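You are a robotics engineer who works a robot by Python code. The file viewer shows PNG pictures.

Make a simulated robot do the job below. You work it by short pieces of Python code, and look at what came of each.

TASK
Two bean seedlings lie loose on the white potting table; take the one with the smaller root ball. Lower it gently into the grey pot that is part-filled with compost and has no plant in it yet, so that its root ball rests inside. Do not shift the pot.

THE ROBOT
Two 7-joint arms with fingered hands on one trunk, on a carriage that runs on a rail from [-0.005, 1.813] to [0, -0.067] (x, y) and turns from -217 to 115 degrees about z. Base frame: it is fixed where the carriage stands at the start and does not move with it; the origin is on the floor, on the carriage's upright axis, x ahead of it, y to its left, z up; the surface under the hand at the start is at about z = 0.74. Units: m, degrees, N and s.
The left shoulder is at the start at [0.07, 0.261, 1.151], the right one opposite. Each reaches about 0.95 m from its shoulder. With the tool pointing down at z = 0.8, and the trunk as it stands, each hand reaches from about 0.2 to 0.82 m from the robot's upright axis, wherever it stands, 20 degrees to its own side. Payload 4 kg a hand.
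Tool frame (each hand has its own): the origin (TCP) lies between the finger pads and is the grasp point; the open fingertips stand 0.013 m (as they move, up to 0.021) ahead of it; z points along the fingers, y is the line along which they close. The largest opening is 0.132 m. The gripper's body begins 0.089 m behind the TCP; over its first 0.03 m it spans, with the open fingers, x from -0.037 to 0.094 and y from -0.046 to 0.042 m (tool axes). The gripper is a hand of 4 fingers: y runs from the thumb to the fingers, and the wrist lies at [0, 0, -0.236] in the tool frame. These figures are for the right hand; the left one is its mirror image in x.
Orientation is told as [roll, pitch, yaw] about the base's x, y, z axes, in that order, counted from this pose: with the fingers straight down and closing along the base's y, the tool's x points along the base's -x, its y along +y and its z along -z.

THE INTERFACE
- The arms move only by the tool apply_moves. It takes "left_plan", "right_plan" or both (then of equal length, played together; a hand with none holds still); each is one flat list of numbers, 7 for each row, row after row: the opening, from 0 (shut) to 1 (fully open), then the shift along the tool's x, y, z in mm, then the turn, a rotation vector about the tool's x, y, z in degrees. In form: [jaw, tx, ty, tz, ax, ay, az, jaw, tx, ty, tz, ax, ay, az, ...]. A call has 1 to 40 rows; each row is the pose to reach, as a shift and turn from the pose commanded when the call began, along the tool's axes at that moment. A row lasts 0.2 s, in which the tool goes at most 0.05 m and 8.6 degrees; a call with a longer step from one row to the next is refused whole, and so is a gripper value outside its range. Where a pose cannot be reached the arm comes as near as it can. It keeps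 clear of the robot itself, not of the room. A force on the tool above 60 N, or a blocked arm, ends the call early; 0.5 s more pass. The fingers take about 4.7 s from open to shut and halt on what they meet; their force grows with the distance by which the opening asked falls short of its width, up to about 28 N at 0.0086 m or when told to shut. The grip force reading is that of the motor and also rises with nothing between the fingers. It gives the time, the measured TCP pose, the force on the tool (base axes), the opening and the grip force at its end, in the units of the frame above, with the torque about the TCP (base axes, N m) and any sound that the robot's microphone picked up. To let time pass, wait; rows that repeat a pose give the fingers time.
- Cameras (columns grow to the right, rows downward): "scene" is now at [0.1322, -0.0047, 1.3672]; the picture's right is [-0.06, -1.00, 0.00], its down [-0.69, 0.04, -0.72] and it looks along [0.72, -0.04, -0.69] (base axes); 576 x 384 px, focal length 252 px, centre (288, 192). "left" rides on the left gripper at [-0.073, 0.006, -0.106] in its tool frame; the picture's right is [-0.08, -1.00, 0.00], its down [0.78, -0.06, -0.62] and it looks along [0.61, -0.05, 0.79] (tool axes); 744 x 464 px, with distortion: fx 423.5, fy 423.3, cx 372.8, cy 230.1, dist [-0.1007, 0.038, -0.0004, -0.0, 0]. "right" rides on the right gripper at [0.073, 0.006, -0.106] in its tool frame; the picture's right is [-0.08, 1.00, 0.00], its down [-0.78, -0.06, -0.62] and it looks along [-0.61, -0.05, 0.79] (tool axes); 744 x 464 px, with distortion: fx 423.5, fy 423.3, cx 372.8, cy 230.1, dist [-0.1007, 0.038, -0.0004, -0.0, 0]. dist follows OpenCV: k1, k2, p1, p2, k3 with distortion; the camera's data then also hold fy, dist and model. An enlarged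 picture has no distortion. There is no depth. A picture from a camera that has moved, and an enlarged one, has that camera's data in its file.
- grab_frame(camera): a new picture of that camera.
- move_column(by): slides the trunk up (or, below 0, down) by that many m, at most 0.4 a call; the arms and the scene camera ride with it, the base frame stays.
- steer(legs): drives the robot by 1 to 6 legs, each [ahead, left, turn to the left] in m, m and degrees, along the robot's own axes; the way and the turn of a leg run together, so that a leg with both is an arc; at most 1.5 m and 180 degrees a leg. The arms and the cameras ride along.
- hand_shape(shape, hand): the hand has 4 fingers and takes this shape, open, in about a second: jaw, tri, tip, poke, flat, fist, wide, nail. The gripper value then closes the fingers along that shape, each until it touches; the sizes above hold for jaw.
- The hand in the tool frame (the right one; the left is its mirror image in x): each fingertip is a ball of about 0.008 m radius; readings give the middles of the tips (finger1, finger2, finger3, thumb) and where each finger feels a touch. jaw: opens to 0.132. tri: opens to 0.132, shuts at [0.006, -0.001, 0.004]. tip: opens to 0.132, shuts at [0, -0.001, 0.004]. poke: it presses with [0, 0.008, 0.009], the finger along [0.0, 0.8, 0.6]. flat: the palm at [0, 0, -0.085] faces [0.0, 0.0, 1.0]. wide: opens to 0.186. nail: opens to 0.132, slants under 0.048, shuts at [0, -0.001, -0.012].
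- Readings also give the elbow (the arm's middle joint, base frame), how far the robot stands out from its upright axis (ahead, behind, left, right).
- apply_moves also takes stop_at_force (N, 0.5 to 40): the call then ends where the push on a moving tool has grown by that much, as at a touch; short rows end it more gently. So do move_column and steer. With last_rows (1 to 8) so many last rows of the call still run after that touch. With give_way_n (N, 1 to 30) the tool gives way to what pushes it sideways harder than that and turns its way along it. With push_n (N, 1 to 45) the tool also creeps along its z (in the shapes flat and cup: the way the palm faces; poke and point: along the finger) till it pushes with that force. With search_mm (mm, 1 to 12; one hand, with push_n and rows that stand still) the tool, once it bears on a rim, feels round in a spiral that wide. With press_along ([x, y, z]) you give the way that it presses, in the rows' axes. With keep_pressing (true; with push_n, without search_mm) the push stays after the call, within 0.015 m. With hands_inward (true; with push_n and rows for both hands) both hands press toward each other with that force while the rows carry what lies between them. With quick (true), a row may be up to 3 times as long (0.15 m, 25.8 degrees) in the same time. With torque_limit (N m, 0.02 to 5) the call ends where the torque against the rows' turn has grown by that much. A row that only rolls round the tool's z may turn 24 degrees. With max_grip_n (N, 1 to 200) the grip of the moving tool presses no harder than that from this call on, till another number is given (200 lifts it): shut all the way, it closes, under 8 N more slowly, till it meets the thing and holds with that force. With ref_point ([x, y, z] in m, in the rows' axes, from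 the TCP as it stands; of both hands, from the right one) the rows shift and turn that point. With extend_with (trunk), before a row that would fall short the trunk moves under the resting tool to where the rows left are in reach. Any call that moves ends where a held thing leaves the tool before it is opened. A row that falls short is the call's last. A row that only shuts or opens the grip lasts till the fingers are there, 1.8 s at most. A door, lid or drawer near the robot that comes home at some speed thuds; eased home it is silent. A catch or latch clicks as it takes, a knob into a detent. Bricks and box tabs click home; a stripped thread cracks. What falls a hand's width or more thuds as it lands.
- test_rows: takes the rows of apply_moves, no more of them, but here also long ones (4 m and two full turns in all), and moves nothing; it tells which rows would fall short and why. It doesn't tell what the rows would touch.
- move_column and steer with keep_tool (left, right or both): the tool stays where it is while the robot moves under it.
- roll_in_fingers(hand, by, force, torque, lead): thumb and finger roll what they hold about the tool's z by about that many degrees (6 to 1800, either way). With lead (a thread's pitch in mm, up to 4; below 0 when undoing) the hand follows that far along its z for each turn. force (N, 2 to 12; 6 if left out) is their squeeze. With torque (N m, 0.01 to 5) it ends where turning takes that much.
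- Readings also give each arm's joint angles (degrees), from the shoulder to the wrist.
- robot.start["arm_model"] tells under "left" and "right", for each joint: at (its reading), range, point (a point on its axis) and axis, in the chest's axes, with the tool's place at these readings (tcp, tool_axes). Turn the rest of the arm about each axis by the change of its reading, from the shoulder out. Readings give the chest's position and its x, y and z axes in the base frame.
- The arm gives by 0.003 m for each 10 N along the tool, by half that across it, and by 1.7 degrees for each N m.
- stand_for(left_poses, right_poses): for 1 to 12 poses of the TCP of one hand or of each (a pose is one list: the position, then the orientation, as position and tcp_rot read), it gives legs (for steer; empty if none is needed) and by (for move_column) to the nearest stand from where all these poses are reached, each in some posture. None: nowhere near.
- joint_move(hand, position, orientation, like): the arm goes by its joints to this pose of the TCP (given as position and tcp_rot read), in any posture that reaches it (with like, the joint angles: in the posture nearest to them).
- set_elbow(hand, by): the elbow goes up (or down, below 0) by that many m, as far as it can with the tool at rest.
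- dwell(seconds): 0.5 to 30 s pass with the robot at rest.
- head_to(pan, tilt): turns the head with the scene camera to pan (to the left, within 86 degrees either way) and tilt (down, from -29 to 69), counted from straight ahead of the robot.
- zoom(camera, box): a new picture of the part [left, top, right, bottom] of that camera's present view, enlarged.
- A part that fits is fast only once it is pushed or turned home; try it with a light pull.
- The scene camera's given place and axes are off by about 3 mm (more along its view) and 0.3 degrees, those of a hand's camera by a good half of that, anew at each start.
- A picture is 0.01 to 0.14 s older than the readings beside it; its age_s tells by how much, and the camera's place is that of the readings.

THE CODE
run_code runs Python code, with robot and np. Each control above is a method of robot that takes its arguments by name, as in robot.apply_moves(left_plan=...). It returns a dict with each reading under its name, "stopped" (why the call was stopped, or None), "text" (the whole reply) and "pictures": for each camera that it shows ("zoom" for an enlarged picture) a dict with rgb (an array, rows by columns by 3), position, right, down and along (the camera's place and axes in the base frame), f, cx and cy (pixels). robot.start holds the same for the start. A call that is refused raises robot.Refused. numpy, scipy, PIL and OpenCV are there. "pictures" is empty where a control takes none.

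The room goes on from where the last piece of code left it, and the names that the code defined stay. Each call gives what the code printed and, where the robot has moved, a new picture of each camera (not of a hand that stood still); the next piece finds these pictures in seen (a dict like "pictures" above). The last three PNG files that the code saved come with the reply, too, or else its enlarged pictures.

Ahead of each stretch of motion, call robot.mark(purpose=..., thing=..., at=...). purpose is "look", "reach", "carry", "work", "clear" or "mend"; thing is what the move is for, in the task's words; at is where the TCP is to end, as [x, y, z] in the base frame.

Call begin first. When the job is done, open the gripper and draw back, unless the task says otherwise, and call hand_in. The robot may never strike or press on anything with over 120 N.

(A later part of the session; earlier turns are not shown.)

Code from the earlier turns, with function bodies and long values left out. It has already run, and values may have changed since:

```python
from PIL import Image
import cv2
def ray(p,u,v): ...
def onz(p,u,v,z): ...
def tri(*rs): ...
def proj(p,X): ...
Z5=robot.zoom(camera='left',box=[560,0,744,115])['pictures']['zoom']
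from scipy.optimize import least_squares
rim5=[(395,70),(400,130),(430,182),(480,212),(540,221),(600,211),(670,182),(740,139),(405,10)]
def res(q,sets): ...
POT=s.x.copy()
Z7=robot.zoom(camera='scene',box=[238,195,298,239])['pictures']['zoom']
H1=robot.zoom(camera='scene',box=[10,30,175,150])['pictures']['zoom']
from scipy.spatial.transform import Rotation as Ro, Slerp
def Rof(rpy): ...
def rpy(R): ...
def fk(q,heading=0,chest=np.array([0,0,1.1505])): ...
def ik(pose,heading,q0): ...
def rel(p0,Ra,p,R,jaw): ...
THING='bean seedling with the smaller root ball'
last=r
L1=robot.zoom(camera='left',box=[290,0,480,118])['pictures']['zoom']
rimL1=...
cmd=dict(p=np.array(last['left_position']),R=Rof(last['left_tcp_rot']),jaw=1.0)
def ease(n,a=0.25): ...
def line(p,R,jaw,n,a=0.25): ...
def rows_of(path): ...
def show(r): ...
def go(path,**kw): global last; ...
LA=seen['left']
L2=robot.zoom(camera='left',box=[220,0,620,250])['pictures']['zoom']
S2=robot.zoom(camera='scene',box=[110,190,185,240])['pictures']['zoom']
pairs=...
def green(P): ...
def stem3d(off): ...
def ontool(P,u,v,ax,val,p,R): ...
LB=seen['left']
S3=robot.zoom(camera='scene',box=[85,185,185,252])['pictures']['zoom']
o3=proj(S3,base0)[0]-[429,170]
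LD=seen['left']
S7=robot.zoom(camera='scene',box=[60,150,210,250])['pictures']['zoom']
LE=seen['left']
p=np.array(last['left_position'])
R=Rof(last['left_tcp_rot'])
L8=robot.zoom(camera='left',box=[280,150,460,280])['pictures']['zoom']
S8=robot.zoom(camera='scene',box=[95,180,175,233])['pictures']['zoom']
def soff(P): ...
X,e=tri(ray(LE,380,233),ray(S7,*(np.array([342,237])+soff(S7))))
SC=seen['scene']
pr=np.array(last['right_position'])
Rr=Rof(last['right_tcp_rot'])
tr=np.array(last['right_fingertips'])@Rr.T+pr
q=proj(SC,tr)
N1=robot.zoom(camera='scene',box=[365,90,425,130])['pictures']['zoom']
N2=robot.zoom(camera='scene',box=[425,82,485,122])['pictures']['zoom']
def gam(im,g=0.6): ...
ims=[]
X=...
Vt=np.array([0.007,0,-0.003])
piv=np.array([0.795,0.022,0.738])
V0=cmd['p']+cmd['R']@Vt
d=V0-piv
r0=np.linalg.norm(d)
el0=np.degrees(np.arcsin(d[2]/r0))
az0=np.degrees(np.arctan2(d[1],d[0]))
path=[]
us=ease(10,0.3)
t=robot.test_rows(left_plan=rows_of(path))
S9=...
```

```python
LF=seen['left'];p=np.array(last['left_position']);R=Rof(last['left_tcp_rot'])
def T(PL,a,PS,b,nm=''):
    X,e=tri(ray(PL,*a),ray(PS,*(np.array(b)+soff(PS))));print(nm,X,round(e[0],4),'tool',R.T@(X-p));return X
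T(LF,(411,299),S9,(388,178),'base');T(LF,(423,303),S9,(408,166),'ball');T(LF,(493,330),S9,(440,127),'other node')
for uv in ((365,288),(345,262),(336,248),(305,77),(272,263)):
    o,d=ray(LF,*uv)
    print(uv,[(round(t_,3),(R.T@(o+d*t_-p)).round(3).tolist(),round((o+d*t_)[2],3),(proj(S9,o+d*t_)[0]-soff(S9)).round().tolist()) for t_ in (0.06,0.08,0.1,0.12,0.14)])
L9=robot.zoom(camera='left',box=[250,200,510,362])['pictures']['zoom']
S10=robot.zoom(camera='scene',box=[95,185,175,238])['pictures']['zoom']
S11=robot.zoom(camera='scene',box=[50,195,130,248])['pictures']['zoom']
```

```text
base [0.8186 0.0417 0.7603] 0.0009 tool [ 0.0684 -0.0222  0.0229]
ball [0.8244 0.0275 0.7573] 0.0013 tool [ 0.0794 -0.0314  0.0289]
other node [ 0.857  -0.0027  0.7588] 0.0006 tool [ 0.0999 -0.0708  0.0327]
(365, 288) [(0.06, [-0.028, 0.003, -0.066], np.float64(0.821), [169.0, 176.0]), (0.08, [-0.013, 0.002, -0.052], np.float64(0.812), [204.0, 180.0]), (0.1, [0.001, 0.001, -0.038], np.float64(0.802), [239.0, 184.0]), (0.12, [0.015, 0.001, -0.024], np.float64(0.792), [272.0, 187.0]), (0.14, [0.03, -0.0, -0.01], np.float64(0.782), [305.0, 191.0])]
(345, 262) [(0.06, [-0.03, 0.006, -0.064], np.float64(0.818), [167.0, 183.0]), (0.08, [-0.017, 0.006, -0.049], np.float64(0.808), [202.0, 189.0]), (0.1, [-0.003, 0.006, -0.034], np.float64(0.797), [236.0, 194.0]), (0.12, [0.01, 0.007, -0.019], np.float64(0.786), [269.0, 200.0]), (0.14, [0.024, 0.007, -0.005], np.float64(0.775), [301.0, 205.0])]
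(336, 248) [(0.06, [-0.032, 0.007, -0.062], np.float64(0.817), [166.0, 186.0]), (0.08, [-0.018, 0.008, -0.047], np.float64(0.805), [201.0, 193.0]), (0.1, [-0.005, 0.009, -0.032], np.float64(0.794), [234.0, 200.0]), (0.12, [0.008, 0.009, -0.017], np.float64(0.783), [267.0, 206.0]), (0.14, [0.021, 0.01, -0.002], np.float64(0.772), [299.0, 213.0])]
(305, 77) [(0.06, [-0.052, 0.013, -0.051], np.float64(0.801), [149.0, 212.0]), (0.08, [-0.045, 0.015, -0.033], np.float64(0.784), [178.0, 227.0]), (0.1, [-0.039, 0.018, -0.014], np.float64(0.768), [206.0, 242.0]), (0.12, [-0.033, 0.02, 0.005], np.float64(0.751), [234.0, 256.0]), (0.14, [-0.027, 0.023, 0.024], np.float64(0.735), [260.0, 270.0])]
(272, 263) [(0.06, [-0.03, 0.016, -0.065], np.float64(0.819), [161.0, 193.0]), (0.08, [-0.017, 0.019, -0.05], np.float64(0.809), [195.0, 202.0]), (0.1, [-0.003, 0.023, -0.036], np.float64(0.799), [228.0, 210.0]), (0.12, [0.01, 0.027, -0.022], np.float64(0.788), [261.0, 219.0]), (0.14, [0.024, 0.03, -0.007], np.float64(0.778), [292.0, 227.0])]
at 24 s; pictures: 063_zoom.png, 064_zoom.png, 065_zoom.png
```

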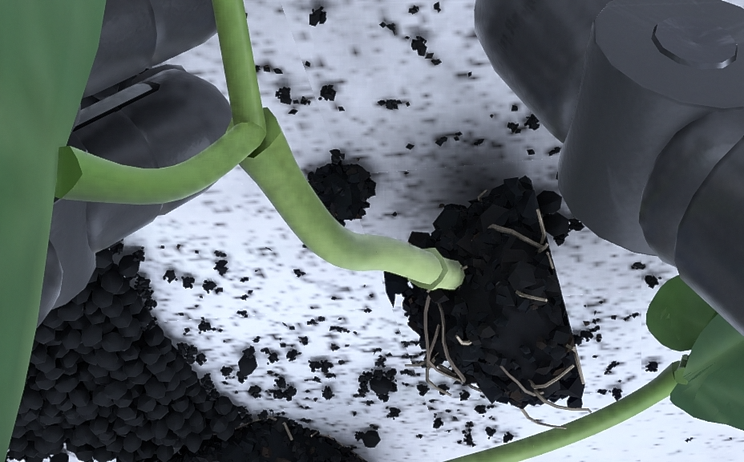

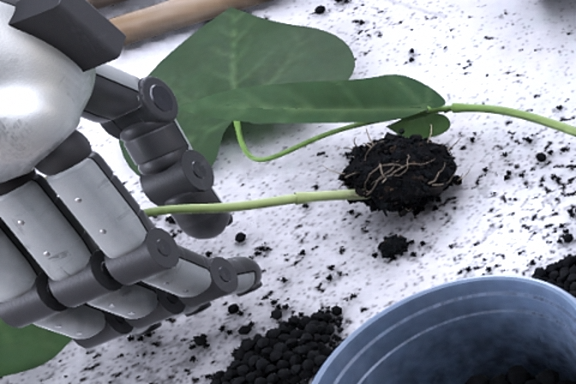

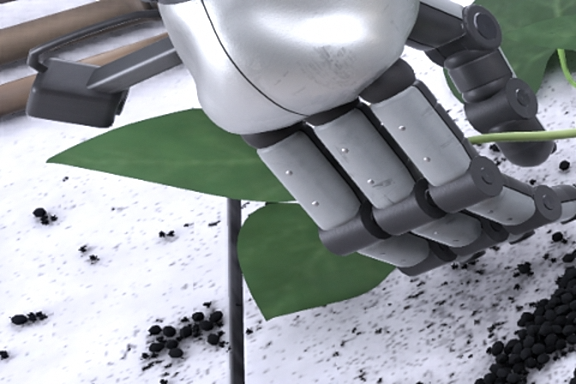

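```python
def bez(P,u):
    P=[np.array(x,float) for x in P]
    while len(P)>1: P=[a+(b-a)*u for a,b in zip(P[:-1],P[1:])]
    return P[0]
cmd['p']=np.array(last['left_position']);cmd['R']=Rof(last['left_tcp_rot'])
P=[cmd['p'],[0.807,0.083,0.775],[0.808,0.072,0.795],[0.812,0.064,0.83]]
path=[(bez(P,u),Rof([0,15,75+4*u]),0.29) for u in ease(9,0.3)]
robot.mark(purpose='mend',thing=THING,at=[0.812,0.064,0.83])
go(path)
S9=robot.zoom(camera='scene',box=[55,160,205,260])['pictures']['zoom']
```

```text
stopped: None
clock: 25.6
left_position: [0.8125, 0.0624, 0.8319]
left_tcp_rot: [-0.3, 15.0, 78.6]
left_ft_force: [0.5, -0.3, -0.7]
left_torque: [0.0, 0.03, -0.02]
left_width: 0.0375
left_gripper_force: 0.0
left_shape: jaw
left_fingertips: [[-0.0229, 0.0273, 0.0063], [0.0004, 0.0263, 0.0054], [0.0226, 0.0271, 0.0051], [0.0007, -0.0284, 0.0044]]
left_joint angles: [77.9, 46.1, -84.6, 44.5, -78.7, 78.0, 11.6]
left_elbow: [0.5419, 0.292, 1.0938]
left joints allow a turn about the tool's z of: [180.0, -160.0]
trunk travel left (down, up): [-0.628, 0.312]
robot x, y, heading: [0.0008, 0.0032, -27.1]
stands out: [0.759, 1.041, 1.851, 0.555]
chest position: [-0.001, 0.0007, 1.1507]
chest axes: [[0.8884, -0.459, 0.0001], [0.459, 0.8884, 0.0], [-0.0001, 0.0, 1.0]]
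head pan, tilt: [-3.3, 43.8]
at 26 s; pictures: scene, left, 067_zoom.png
```

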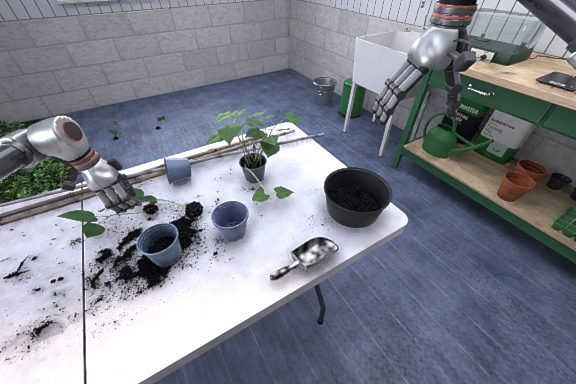

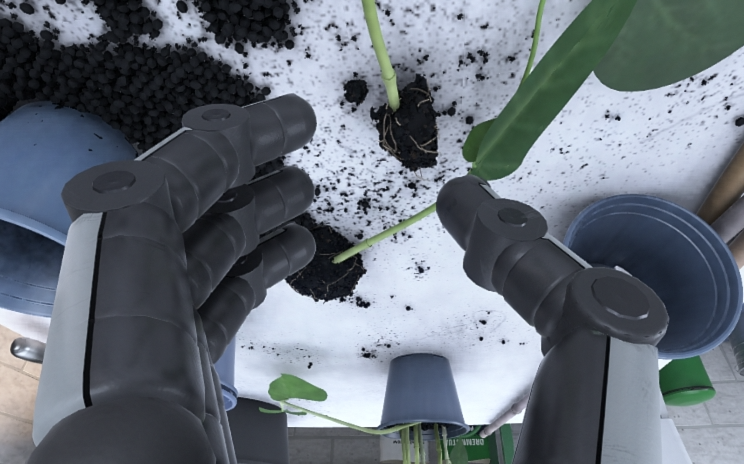

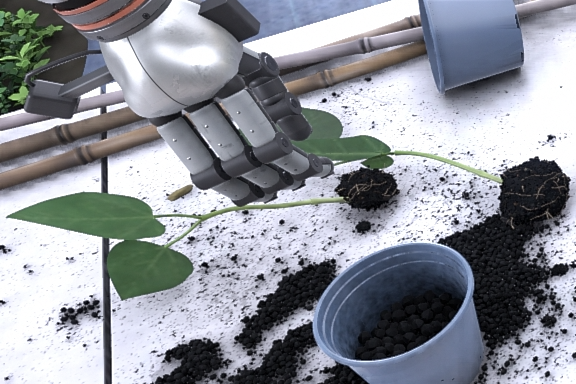

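```python
LG=seen['left']
cam_p=np.array([-0.073,0.006,-0.106])
def camR(P): 
    M=np.array([P['right'],P['down'],P['along']]).T;U,_,Vh=np.linalg.svd(M);return U@Vh
p=np.array(last['left_position']);R=Rof(last['left_tcp_rot'])
Rc=R.T@camR(LG);pc=R.T@(LG['position']-p);print(pc,Rc)
views=dict(A=LA,B=LB,D=LD,E=LE,F=LF,G=LG)
res_=0.0003;x0,y0=0.68,-0.15;W,Hh=900,1100
gx,gy=np.meshgrid(x0+np.arange(W)*res_,y0+np.arange(Hh)*res_)
G=np.c_[gx.ravel(),gy.ravel(),np.full(gx.size,0.738)]
sift=cv2.SIFT_create(4000,contrastThreshold=0.02);feat={}
for k,Pv in views.items():
    q=proj(Pv,G).reshape(Hh,W,2).astype(np.float32)
    im=cv2.remap(cv2.cvtColor(Pv['rgb'],cv2.COLOR_RGB2GRAY),q[...,0],q[...,1],cv2.INTER_CUBIC)
    m=(cv2.medianBlur(im,31)>140).astype(np.uint8);m=cv2.erode(m,np.ones((15,15)))
    kp,de=sift.detectAndCompute(im,m)
    xy=np.array([k_.pt for k_ in kp])*res_+[x0,y0]
    feat[k]=(xy,de,proj(Pv,np.c_[xy,np.full(len(xy),0.738)]))
import itertools
M=[]
for a,b in itertools.combinations(views,2):
    if (a,b)==('B','D'): continue
    ms=cv2.BFMatcher().knnMatch(feat[a][1],feat[b][1],k=2)
    g=[(m.queryIdx,m.trainIdx) for m,n in ms if m.distance<0.75*n.distance and np.linalg.norm(feat[a][0][m.queryIdx]-feat[b][0][m.trainIdx])<0.008]
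    if len(g)<5: continue
    g=np.array(g);d=feat[a][0][g[:,0]]-feat[b][0][g[:,1]];ok=np.linalg.norm(d-np.median(d,0),axis=1)<0.0015;g=g[ok]
    print(a,b,len(g),np.median(d,0))
    da=np.array([camR(views[a]).T@ray(views[a],*uv)[1] for uv in feat[a][2][g[:,0]]]);db=np.array([camR(views[b]).T@ray(views[b],*uv)[1] for uv in feat[b][2][g[:,1]]])
    M.append((a,b,da,db))
keys=list(views)
def hit(k,d,x):
    i=keys.index(k);e=x[7+6*i:13+6*i];Rv=camR(views[k])
    o=views[k]['position']+Rv@x[:3]+e[:3];D=d@(Ro.from_rotvec(e[3:]).as_matrix()@Rv@Ro.from_rotvec(x[3:6]).as_matrix()).T
    return o[:2]+D[:,:2]*((x[6]-o[2])/D[:,2])[:,None]
def f(x):
    r=[((hit(a,da,x)-hit(b,db,x))/0.0003).ravel() for a,b,da,db in M]
    e=x[7:].reshape(-1,6)
    return np.concatenate(r+[x[:3]/[0.0017,0.0017,0.003],x[3:6]/0.003,(e[:,:3]/0.0005).ravel(),(e[:,3:]/0.002).ravel()])
xx=np.zeros(7+6*len(keys));xx[6]=0.738
s=least_squares(f,xx,loss='soft_l1',f_scale=2,x_scale=0.001);print(s.x[:7],np.sqrt(np.diag(np.linalg.inv(s.jac.T@s.jac)))[:7],np.std(s.fun));print(s.x[7:].reshape(-1,6));BA=s.x.copy()
P0=robot.start['pictures']['left'];tp=np.array(robot.start['left_fingertips'])@Rof(robot.start['left_tcp_rot']).T+robot.start['left_position']
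def outline(P,X,r):
    d=X-P['position'];D=np.linalg.norm(d);d/=D;a=np.cross(d,[1,0,0]);a/=np.linalg.norm(a);b=np.cross(d,a);t=np.linspace(0,2*np.pi,60)
    return proj(P,X+(np.outer(np.cos(t),a)+np.outer(np.sin(t),b))*r/np.sqrt(1-(r/D)**2))
im=cv2.resize(gam(P0['rgb'],0.7),None,fx=2,fy=2,interpolation=cv2.INTER_CUBIC)
for X in tp: cv2.polylines(im,[np.round(outline(P0,X,0.008)*2+0.5).astype(np.int32)],True,(255,0,0),1)
Image.fromarray(im[120:620]).save('a.png')
```

```text
[-0.073   0.0061 -0.1063] [[-0.0748  0.7848  0.6152]
 [-0.9972 -0.0591 -0.0457]
 [ 0.0005 -0.6169  0.7871]]
A B 267 [-0.0003 -0.0015]
A D 221 [-0.0003  0.0001]
A E 510 [ 0.0007 -0.0013]
A F 36 [0.0015 0.0037]
A G 347 [0.0002 0.0017]
B E 196 [0.0009 0.0001]
B F 38 [0.0006 0.0043]
B G 184 [0.0004 0.004 ]
D E 209 [ 0.001  -0.0013]
D F 31 [0.0004 0.0033]
D G 221 [0.0002 0.0021]
E F 134 [0.0002 0.0042]
E G 262 [-0.0007  0.0033]
F G 100 [-0.0009 -0.0032]
[-0.0002  0.0001 -0.0009  0.0025  0.      0.0002  0.7435] [0.0017 0.0011 0.0018 0.0013 0.0019 0.0019 0.0013] 0.37737645070327325
[[ 0.0001  0.0007 -0.0005 -0.0005  0.0011  0.0004]
 [-0.0004 -0.0005  0.0024  0.0008  0.0003 -0.0011]
 [-0.0001  0.0006  0.0012 -0.0009  0.0005 -0.0015]
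 [ 0.0004 -0.0004 -0.001   0.002  -0.0014  0.0006]
 [ 0.0002 -0.0004  0.0002 -0.0009 -0.0003  0.0002]
 [-0.0001  0.0001 -0.001   0.0008 -0.0005  0.0016]]
at 26 s; pictures: a.png
```

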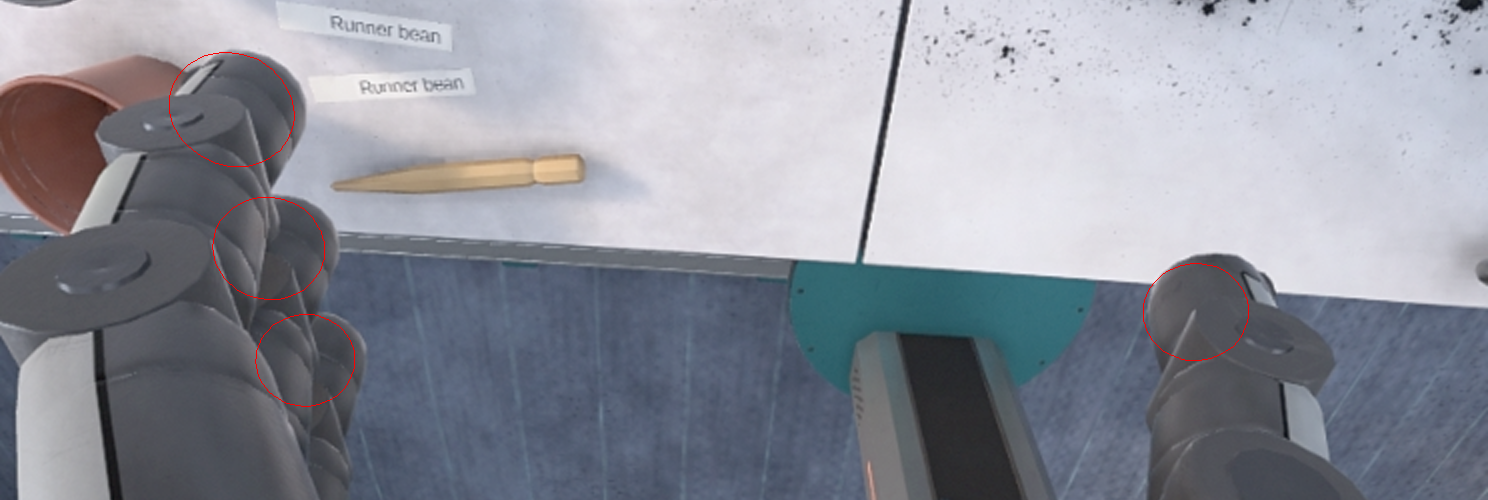

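```python
def fixview(P,e):
    Rv=camR(P);Rn=Ro.from_rotvec(e[3:]).as_matrix()@Rv@Ro.from_rotvec(BA[3:6]).as_matrix()
    Q=dict(P);Q.update(position=P['position']+Rv@BA[:3]+e[:3],right=Rn[:,0],down=Rn[:,1],along=Rn[:,2]);return Q
def toolof(P,e):
    Rn=Ro.from_rotvec(e[3:]).as_matrix()@camR(P)@Rc.T;return P['position']+e[:3]-Rn@pc,Rn
E={k:BA[7+6*i:13+6*i] for i,k in enumerate(keys)};FV={k:fixview(views[k],E[k]) for k in keys};ZT=BA[6]
x0,y0=0.52,-0.15;W,Hh=1450,1100
gx,gy=np.meshgrid(x0+np.arange(W)*res_,y0+np.arange(Hh)*res_);G=np.c_[gx.ravel(),gy.ravel(),np.full(gx.size,ZT)]
def feats(Pv):
    q=proj(Pv,G).reshape(Hh,W,2).astype(np.float32);q=np.clip(q,-100,2000)
    im=cv2.remap(cv2.cvtColor(Pv['rgb'],cv2.COLOR_RGB2GRAY),q[...,0],q[...,1],cv2.INTER_CUBIC)
    m=cv2.erode((cv2.medianBlur(im,31)>125).astype(np.uint8),np.ones((15,15)))
    kp,de=sift.detectAndCompute(im,m);xy=np.array([k_.pt for k_ in kp])*res_+[x0,y0]
    return xy,de,proj(Pv,np.c_[xy,np.full(len(xy),ZT)])
MAP={k:feats(FV[k]) for k in ('A','B','E','G')}
def register(P):
    xy,de,uv=feats(fixview(P,np.zeros(6)));X=[];U=[]
    for k,(mxy,mde,_) in MAP.items():
        for m,n in cv2.BFMatcher().knnMatch(de,mde,k=2):
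            if m.distance<0.75*n.distance and np.linalg.norm(xy[m.queryIdx]-mxy[m.trainIdx])<0.008: X.append([*mxy[m.trainIdx],ZT]);U.append(uv[m.queryIdx])
    X=np.array(X);U=np.array(U)
    s=least_squares(lambda e:np.r_[(proj(fixview(P,e),X)-U).ravel(),e[:3]/0.002,e[3:]/0.004],np.zeros(6),loss='soft_l1',x_scale=0.001)
    print('reg',len(X),s.x,np.median(np.abs(s.fun)));return s.x
print('old ring',tri(ray(fixview(L2,E['A']),304,271),ray(FV['B'],368,275)), toolof(LB,E['B'])[0])
robot.mark(purpose='reach',thing=THING,at=[0.815,0.055,0.768])
r=robot.hand_shape(shape='tip',hand='left');show(r);last=r;cmd['jaw']=1.0
LH=robot.grab_frame(camera='left')['pictures']['left'];eH=register(LH)
L10=robot.zoom(camera='left',box=[270,0,560,181])['pictures']['zoom']
S10=robot.zoom(camera='scene',box=[105,185,185,238])['pictures']['zoom']
S11=robot.zoom(camera='scene',box=[45,140,225,260])['pictures']['zoom']
```

```text
old ring (array([0.7995, 0.0402, 0.7627]), [np.float64(3.65807383882765e-05), np.float64(3.6580738388215275e-05)]) [0.8082 0.0671 0.7611]
stopped: None
clock: 26.5
left_position: [0.8125, 0.0625, 0.8314]
left_tcp_rot: [-0.3, 15.0, 78.6]
left_ft_force: [0.0, -0.2, -0.4]
left_torque: [0.01, 0.02, 0.01]
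left_width: 0.1306
left_gripper_force: 0.0
left_shape: tip
left_fingertips: [[-0.0226, 0.0961, -0.0071], [0.0, 0.0733, 0.0055], [0.0231, 0.1006, -0.0089], [-0.0006, -0.0708, 0.0049]]
left_joint angles: [77.9, 46.1, -84.6, 44.5, -78.7, 78.0, 11.5]
left_elbow: [0.5419, 0.292, 1.0938]
trunk travel left (down, up): [-0.628, 0.312]
robot x, y, heading: [0.0008, 0.0032, -27.1]
stands out: [0.776, 1.041, 1.851, 0.554]
chest position: [-0.001, 0.0007, 1.1507]
chest axes: [[0.8884, -0.459, 0.0], [0.459, 0.8884, 0.0], [0.0, 0.0, 1.0]]
head pan, tilt: [-3.3, 43.8]
reg 2135 [ 0.0001 -0.0003 -0.0001  0.0009 -0.0005  0.0015] 0.0698739986142698
at 27 s; pictures: scene, left, 071_zoom.png, 072_zoom.png, 073_zoom.png
```

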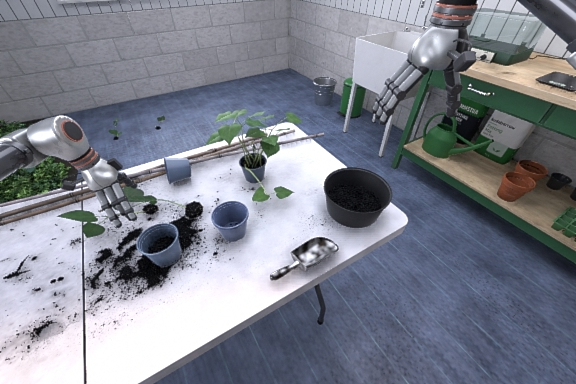

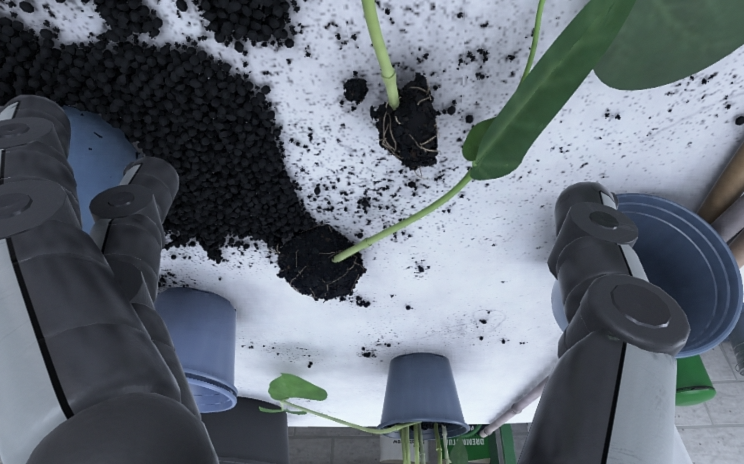

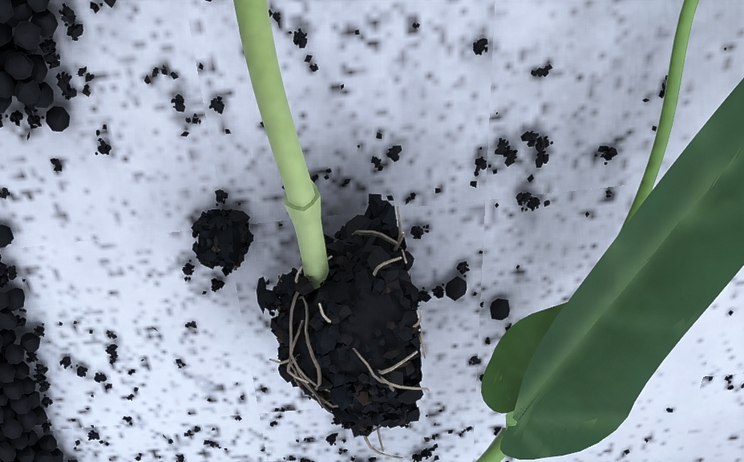

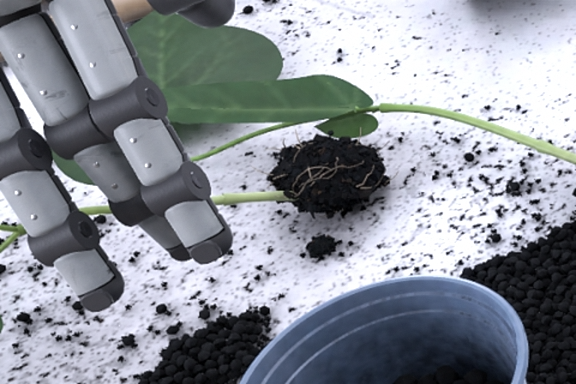

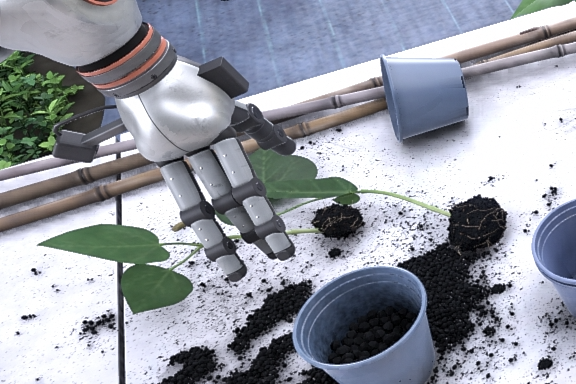

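```python
L2f=fixview(L2,E['A']);L10f=fixview(L10,eH)
offs=[proj(S2,onz(L2f,*pairs[k][0],ZT+0.001))[0]-pairs[k][1] for k in ('c1','c2','c3')];print(offs)
cl_=onz(L10f,222,238,ZT+0.002);print(cl_,onz(L2f,267,231,ZT+0.002),(proj(S10,cl_)[0]-[321,246])*S2['f']/S10['f'])
o2=np.mean(offs,0)
def soff(P): return o2*P['f']/S2['f']
p,R=toolof(LH,eH)
base=T(L10f,(319,283),S10,(291,195),'base');ring=T(L10f,(302,201),S10,(226,199),'ring');ball=T(L10f,(352,318),S10,(328,175),'ball')
sd=(ring-base);print(np.linalg.norm(sd));sd/=np.linalg.norm(sd);print(sd,np.degrees(np.arctan2(sd[1],sd[0])),np.degrees(np.arcsin(sd[2])))
Image.fromarray(cv2.resize(S10['rgb'][120:270,190:410],None,fx=4,fy=4,interpolation=cv2.INTER_CUBIC)).save('a.png')
# pot again, from corrected views
def sfix(P):
    Q=dict(P);o=soff(P);Q['cx']=P['cx']-o[0];Q['cy']=P['cy']-o[1];return Q
S12=robot.zoom(camera='scene',box=[120,213,204,269])['pictures']['zoom']
Image.fromarray(cv2.resize(S12['rgb'],None,fx=2,fy=2,interpolation=cv2.INTER_CUBIC)).save('b.png')
Image.fromarray(np.hstack([cv2.resize(v_,None,fx=3,fy=3,interpolation=cv2.INTER_CUBIC) for v_ in (LA['rgb'][170:370,0:100],LE['rgb'][264:464,0:100],LG['rgb'][170:370,0:100])])).save('c.png')
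```

```text
[array([  6.4315, -16.4111]), array([  5.8571, -18.3516]), array([  6.9195, -16.8217])]
[0.8005 0.0459 0.7455] [0.7903 0.0472 0.7455] [  5.8555 -19.0784]
base [0.8183 0.0484 0.7641] 0.001 tool [-0.0055 -0.0079  0.0681]
ring [0.8176 0.0714 0.7748] 0.0007 tool [-0.0243 -0.0027  0.0519]
ball [0.8249 0.0342 0.76  ] 0.0014 tool [ 0.0057 -0.0171  0.0754]
0.025313431600208124
[-0.0303  0.9062  0.4217] 91.91596032002101 24.94273226996899
at 27 s; pictures: a.png, b.png, c.png
```

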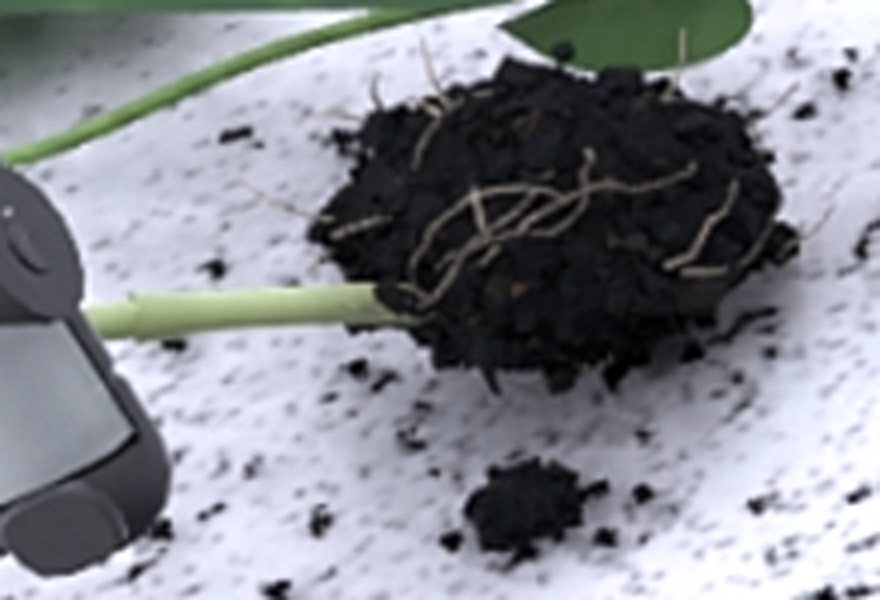

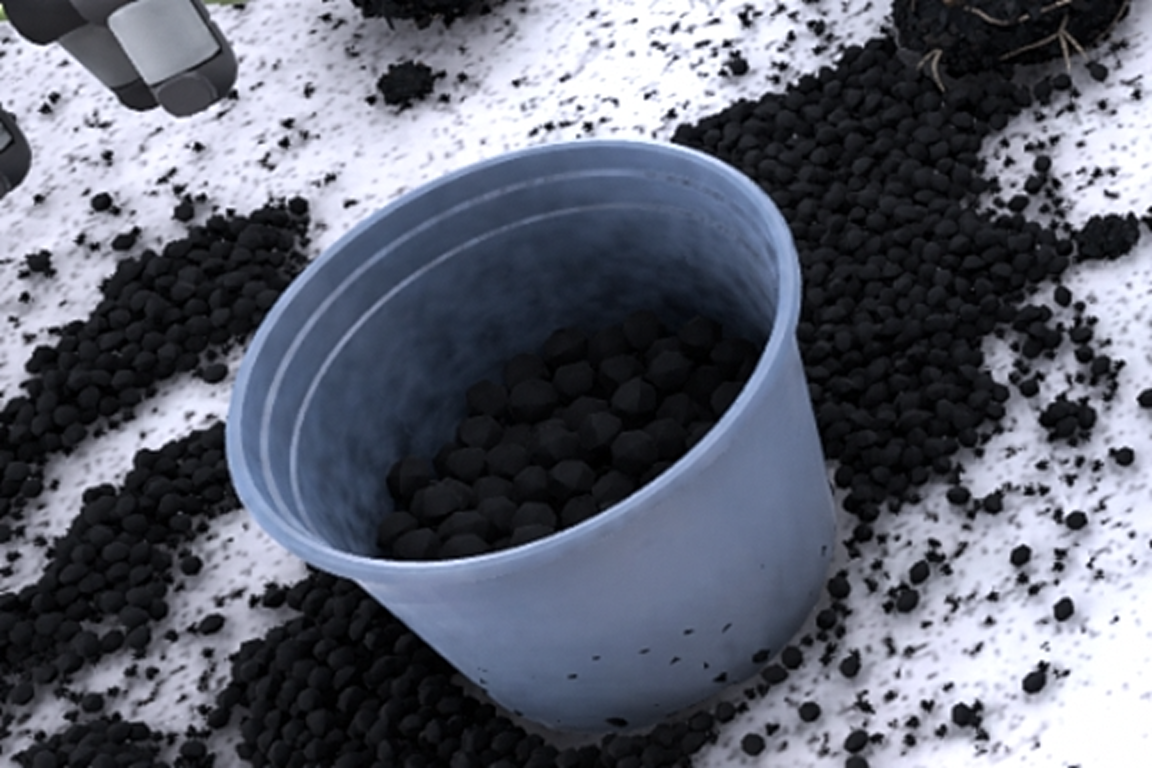

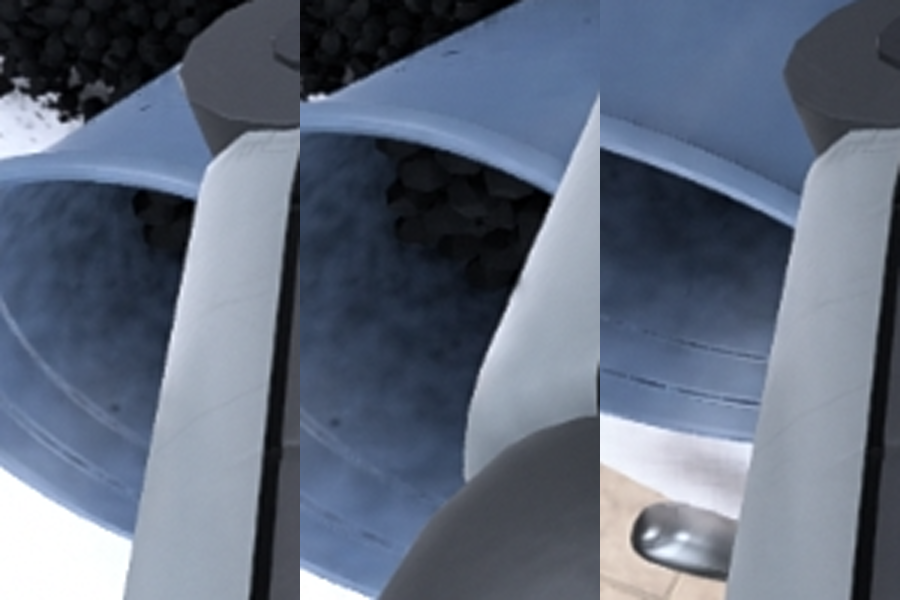

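```python
rimS=np.array([(227,440),(245,355),(320,258),(430,183),(540,146),(620,140),(700,155),(770,200),(801,280),(785,360),(720,440),(630,513),(520,562),(430,578),(330,566),(255,517)])/2
s=least_squares(res,POT,args=([(sfix(S12),rimS),(fixview(Z5,np.zeros(6)),rim5),(fixview(L1,np.zeros(6)),rimL1)],));print(s.x,np.abs(s.fun).max());POT=s.x.copy()
pin=base+sd*0.016;gR=Rof([0,0,92]);gp=pin+[0,0,0.004];print(pin)
p_=cmd['p'].copy();sl=Slerp([0,1],Ro.from_matrix([cmd['R'],gR]));path=[];n=21
for i,u in enumerate(ease(n,0.2)):
    a=min(1,u*1.15);q=p_+(gp+[0,0,0.001]-p_)*np.array([a,a,u**2.5])
    path.append((q,sl(a).as_matrix(),max(0.15,1-0.85*(i+1)/18)))
t=robot.test_rows(left_plan=rows_of(path));print(t['text'])
if t['text'].startswith('every row'):
    robot.mark(purpose='reach',thing=THING,at=[float(x) for x in gp])
    r=go(path);LI=r['pictures']['left'];eI=register(LI);p,R=toolof(LI,eI);print(p,R.T@(pin-p),R.T@(base-p),R.T@(ring-p),proj(fixview(LI,eI),[base,ring]))
    L11=robot.zoom(camera='left',box=[250,130,510,292])['pictures']['zoom']
    S11=robot.zoom(camera='scene',box=[105,185,185,238])['pictures']['zoom']
```

```text
[0.6342 0.0231 0.8217 0.051 ] 0.0024765912863110515
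[0.8179 0.0629 0.7709]
every row is in reach
left fingertips at the last pose, as now bent (base frame): [[0.722, 0.082, 0.784], [0.745, 0.06, 0.771], [0.719, 0.036, 0.787], [0.889, 0.065, 0.773]]
stopped: None
clock: 31.2
left_position: [0.8179, 0.0619, 0.7776]
left_tcp_rot: [-0.4, 0.0, 91.6]
left_ft_force: [0.3, -0.6, -0.3]
left_torque: [-0.01, 0.02, 0.01]
left_width: 0.0211
left_gripper_force: 0.0
left_shape: tip
left_fingertips: [[-0.0228, 0.1019, -0.0126], [0.0003, 0.017, 0.0053], [0.0228, 0.1035, -0.0121], [0.0001, -0.0199, 0.0031]]
left_joint angles: [78.4, 38.3, -91.7, 39.0, -89.0, 77.0, 29.7]
left_elbow: [0.5461, 0.2428, 1.0861]
left joints allow a turn about the tool's z of: [200.0, -140.0]
trunk travel left (down, up): [-0.628, 0.312]
robot x, y, heading: [0.0008, 0.0032, -27.1]
stands out: [0.76, 1.041, 1.851, 0.555]
chest position: [-0.001, 0.0007, 1.1507]
chest axes: [[0.8884, -0.459, 0.0], [0.459, 0.8884, 0.0], [0.0, 0.0, 1.0]]
head pan, tilt: [-3.3, 43.8]
Traceback (most recent call last):
  File "code31", line 11, in <module>
    r=go(path);LI=r['pictures']['left'];eI=register(LI);p,R=toolof(LI,eI);print(p,R.T@(pin-p),R.T@(base-p),R.T@(ring-p),proj(fixview(LI,eI),[base,ring]))
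                  ~~~~~~~~~~~~~^^^^^^^^
KeyError: 'left'
at 31 s; pictures: scene, left
```

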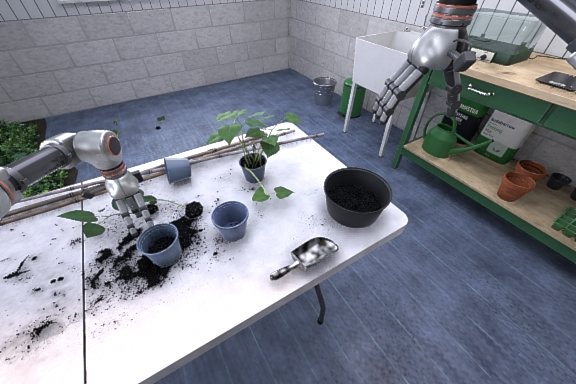

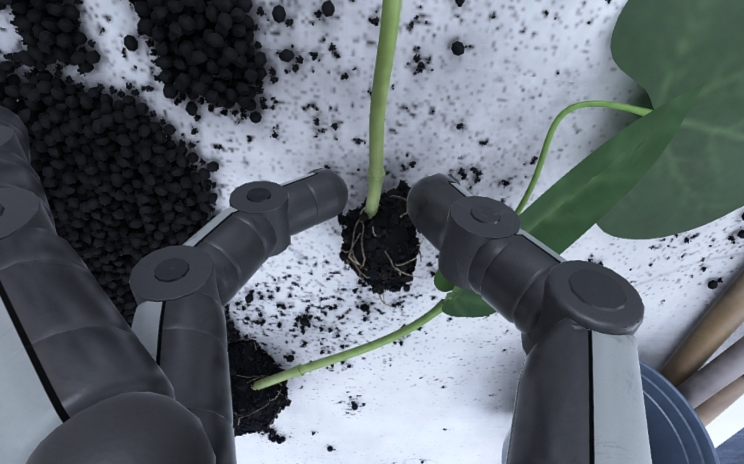

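```python
LI=seen['left'];eI=register(LI);p,R=toolof(LI,eI);print(p,R.T@(pin-p),R.T@(base-p),R.T@(ring-p))
L11=robot.zoom(camera='left',box=[250,110,510,272])['pictures']['zoom']
print(proj(fixview(L11,eI),[base,pin,ring]))
S11=robot.zoom(camera='scene',box=[105,185,185,238])['pictures']['zoom']
tips=np.array(last['left_fingertips'])@R.T+p;print(proj(sfix(S11),tips),proj(sfix(S11),[base,pin,ring]))
im=cv2.resize(S11['rgb'],None,fx=2,fy=2,interpolation=cv2.INTER_CUBIC)
for X in tips: cv2.polylines(im,[np.round(outline(sfix(S11),X,0.008)*2+0.5).astype(np.int32)],True,(255,0,0),1)
Image.fromarray(L11['rgb']).save('a.png');Image.fromarray(im).save('b.png')
```

```text
reg 1323 [ 0.0006  0.      0.0003 -0.0005 -0.0005  0.0001] 0.09316554436917102
[0.8189 0.0619 0.7779] [-0.0011  0.001   0.007 ] [0.0134 0.001  0.0138] [-0.0096  0.001   0.0031]
[[341.8454 297.748 ]
 [350.2668 228.9669]
 [356.0425 181.7943]]
[[218.6266 345.5857]
 [259.6467 215.0779]
 [341.1255 300.6652]
 [242.0127 159.3146]] [[291.9164 192.9765]
 [251.0951 195.7878]
 [226.8469 197.4577]]
at 31 s; pictures: a.png, b.png
```

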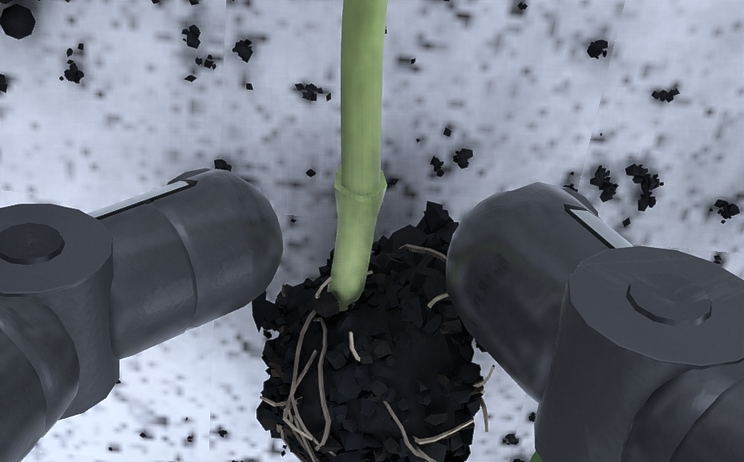

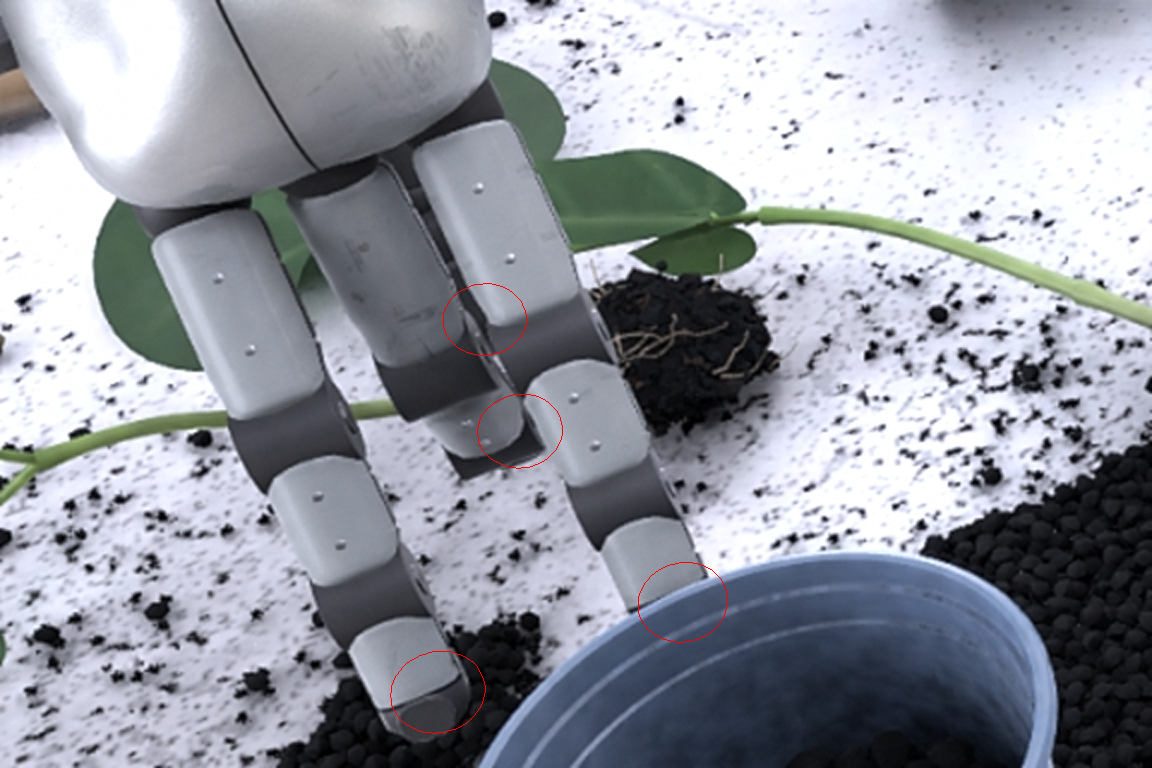

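```python
tgt=cmd['p']+cmd['R']@np.array([0,0.001,0.003])
go(line(tgt,cmd['R'],0.1,2,0.3))
LJ=robot.grab_frame(camera='left')['pictures']['left'];eJ=register(LJ);p,R=toolof(LJ,eJ);print(p,R.T@(pin-p),R.T@(base-p),R.T@(ring-p))
L12=robot.zoom(camera='left',box=[250,110,510,272])['pictures']['zoom']
```

```text
stopped: None
clock: 32.2
left_position: [0.8174, 0.0608, 0.7749]
left_tcp_rot: [-0.4, 0.0, 91.6]
left_ft_force: [-0.1, -0.7, 0.1]
left_torque: [-0.01, -0.01, 0.01]
left_width: 0.0152
left_gripper_force: 4.0
left_shape: tip
left_fingertips: [[-0.0235, 0.1003, -0.0102], [0.0002, 0.0125, 0.0047], [0.0224, 0.0982, -0.0079], [-0.0004, -0.016, 0.0021]]
left_joint angles: [78.1, 38.3, -91.7, 39.3, -89.0, 76.7, 29.9]
left_elbow: [0.5487, 0.2448, 1.0862]
left joints allow a turn about the tool's z of: [200.0, -140.0]
trunk travel left (down, up): [-0.628, 0.312]
robot x, y, heading: [0.0008, 0.0032, -27.1]
stands out: [0.757, 1.042, 1.851, 0.554]
chest position: [-0.001, 0.0007, 1.1507]
chest axes: [[0.8884, -0.459, 0.0], [0.459, 0.8884, 0.0], [0.0, 0.0, 1.0]]
head pan, tilt: [-3.3, 43.8]
reg 1294 [ 0.0005  0.0003  0.0011 -0.0017 -0.0006  0.0013] 0.09508286279222489
[0.8175 0.0615 0.7747] [-0.0015 -0.0004  0.0038] [ 0.013  -0.0004  0.0106] [-0.0099 -0.0004 -0.0001]
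at 32 s; pictures: scene, left, 083_zoom.png
```

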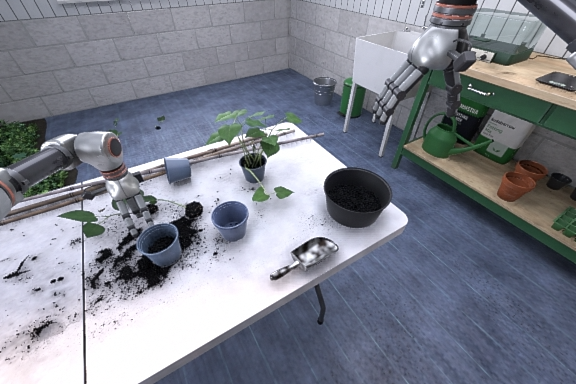

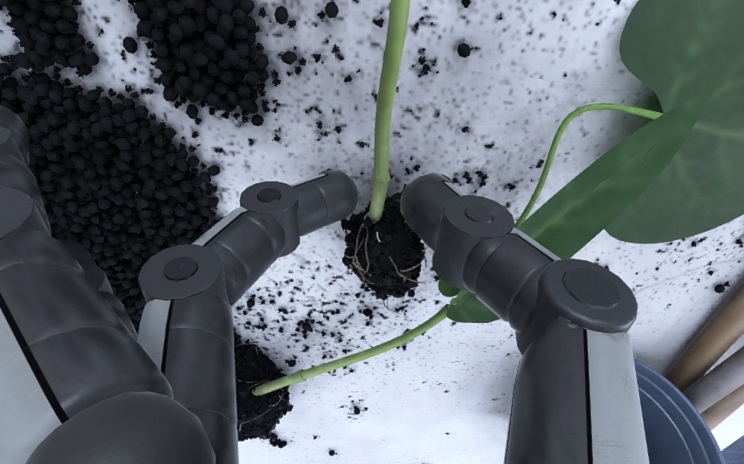

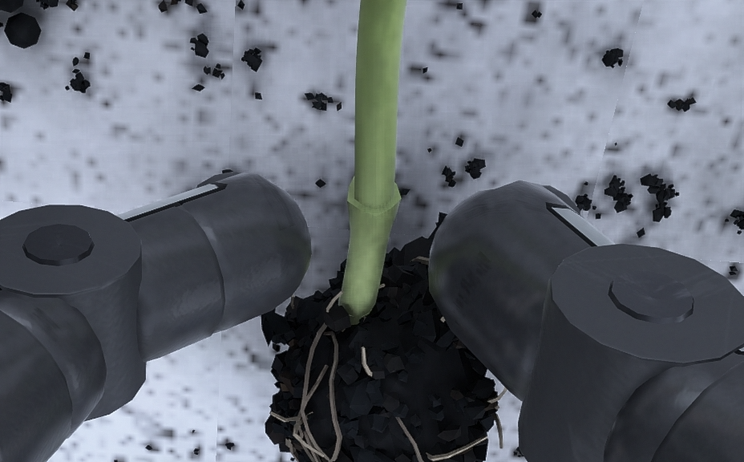

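```python
go([(cmd['p'],cmd['R'],w/0.132) for w in (0.0085,0.005,0.0015,0.0015)],max_grip_n=6);
L13=robot.zoom(camera='left',box=[250,110,510,272])['pictures']['zoom']
```

```text
stopped: None
clock: 33.9
left_position: [0.8175, 0.061, 0.775]
left_tcp_rot: [-0.4, 0.0, 91.6]
left_ft_force: [0.5, 0.7, 0.4]
left_mean force: [-0.31, 0.0, 0.18]
left_torque: [0.0, 0.01, -0.01]
left_width: 0.0058
left_gripper_force: 5.5
left_shape: tip
left_fingertips: [[-0.0233, 0.0893, -0.0015], [0.0001, 0.0066, 0.0038], [0.0228, 0.0855, -0.0002], [-0.0001, -0.011, 0.0023]]
left_touch: [-, [-0.001, 0.0005, 0.0053], -, [-0.0016, -0.0039, 0.005]]
left_joint angles: [78.1, 38.3, -91.7, 39.2, -89.0, 76.7, 29.9]
left_elbow: [0.5487, 0.2448, 1.0862]
left joints allow a turn about the tool's z of: [200.0, -140.0]
trunk travel left (down, up): [-0.628, 0.312]
robot x, y, heading: [0.0008, 0.0032, -27.1]
stands out: [0.754, 1.041, 1.851, 0.555]
chest position: [-0.001, 0.0007, 1.1507]
chest axes: [[0.8884, -0.459, 0.0], [0.459, 0.8884, 0.0], [0.0, 0.0, 1.0]]
head pan, tilt: [-3.3, 43.8]
at 34 s; pictures: scene, left, 086_zoom.png
```

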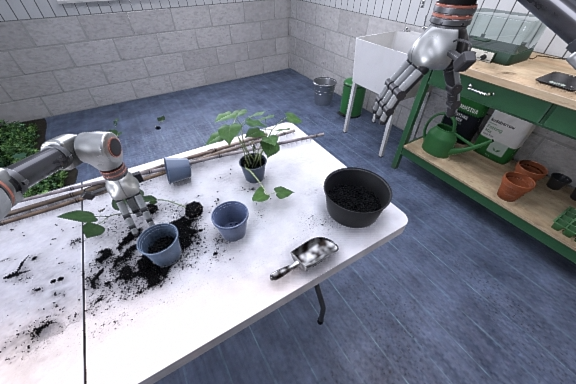

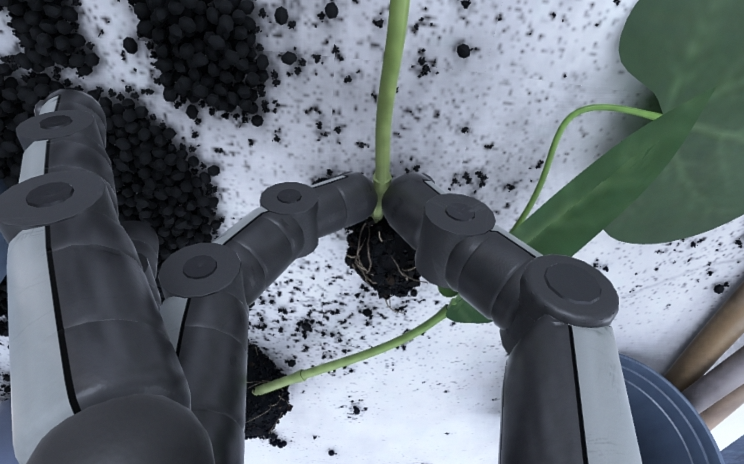

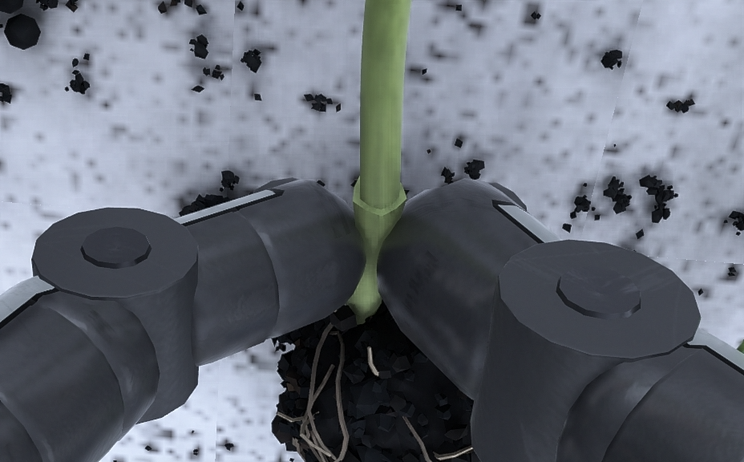

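```python
robot.mark(purpose='carry',thing=THING,at=[0.64,0.025,0.825])
go(line(cmd['p']+[0,0.002,0.025],cmd['R'],cmd['jaw'],5,0.4));
L14=robot.zoom(camera='left',box=[250,110,510,272])['pictures']['zoom']
S14=robot.zoom(camera='scene',box=[35,150,200,260])['pictures']['zoom']
```

```text
stopped: None
clock: 35.7
left_position: [0.8173, 0.064, 0.7996]
left_tcp_rot: [-0.4, 0.0, 91.6]
left_ft_force: [-0.4, -0.5, 0.7]
left_torque: [-0.02, 0.0, 0.01]
left_width: 0.0055
left_gripper_force: 5.8
left_shape: tip
left_fingertips: [[-0.0227, 0.0784, 0.003], [0.0001, 0.0066, 0.0038], [0.0232, 0.0768, 0.0036], [-0.0001, -0.011, 0.0023]]
left_touch: [-, [-0.0015, 0.0015, 0.0055], -, [-0.0012, -0.0034, 0.0044]]
left_joint angles: [80.2, 39.5, -91.6, 41.1, -89.2, 78.9, 30.6]
left_elbow: [0.5496, 0.2482, 1.0991]
left joints allow a turn about the tool's z of: [200.0, -140.0]
trunk travel left (down, up): [-0.628, 0.312]
robot x, y, heading: [0.0008, 0.0032, -27.1]
stands out: [0.753, 1.041, 1.851, 0.554]
chest position: [-0.0009, 0.0007, 1.1507]
chest axes: [[0.8884, -0.459, 0.0], [0.459, 0.8884, -0.0001], [0.0, 0.0, 1.0]]
head pan, tilt: [-3.3, 43.8]
at 36 s; pictures: scene, left, 089_zoom.png, 090_zoom.png
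```

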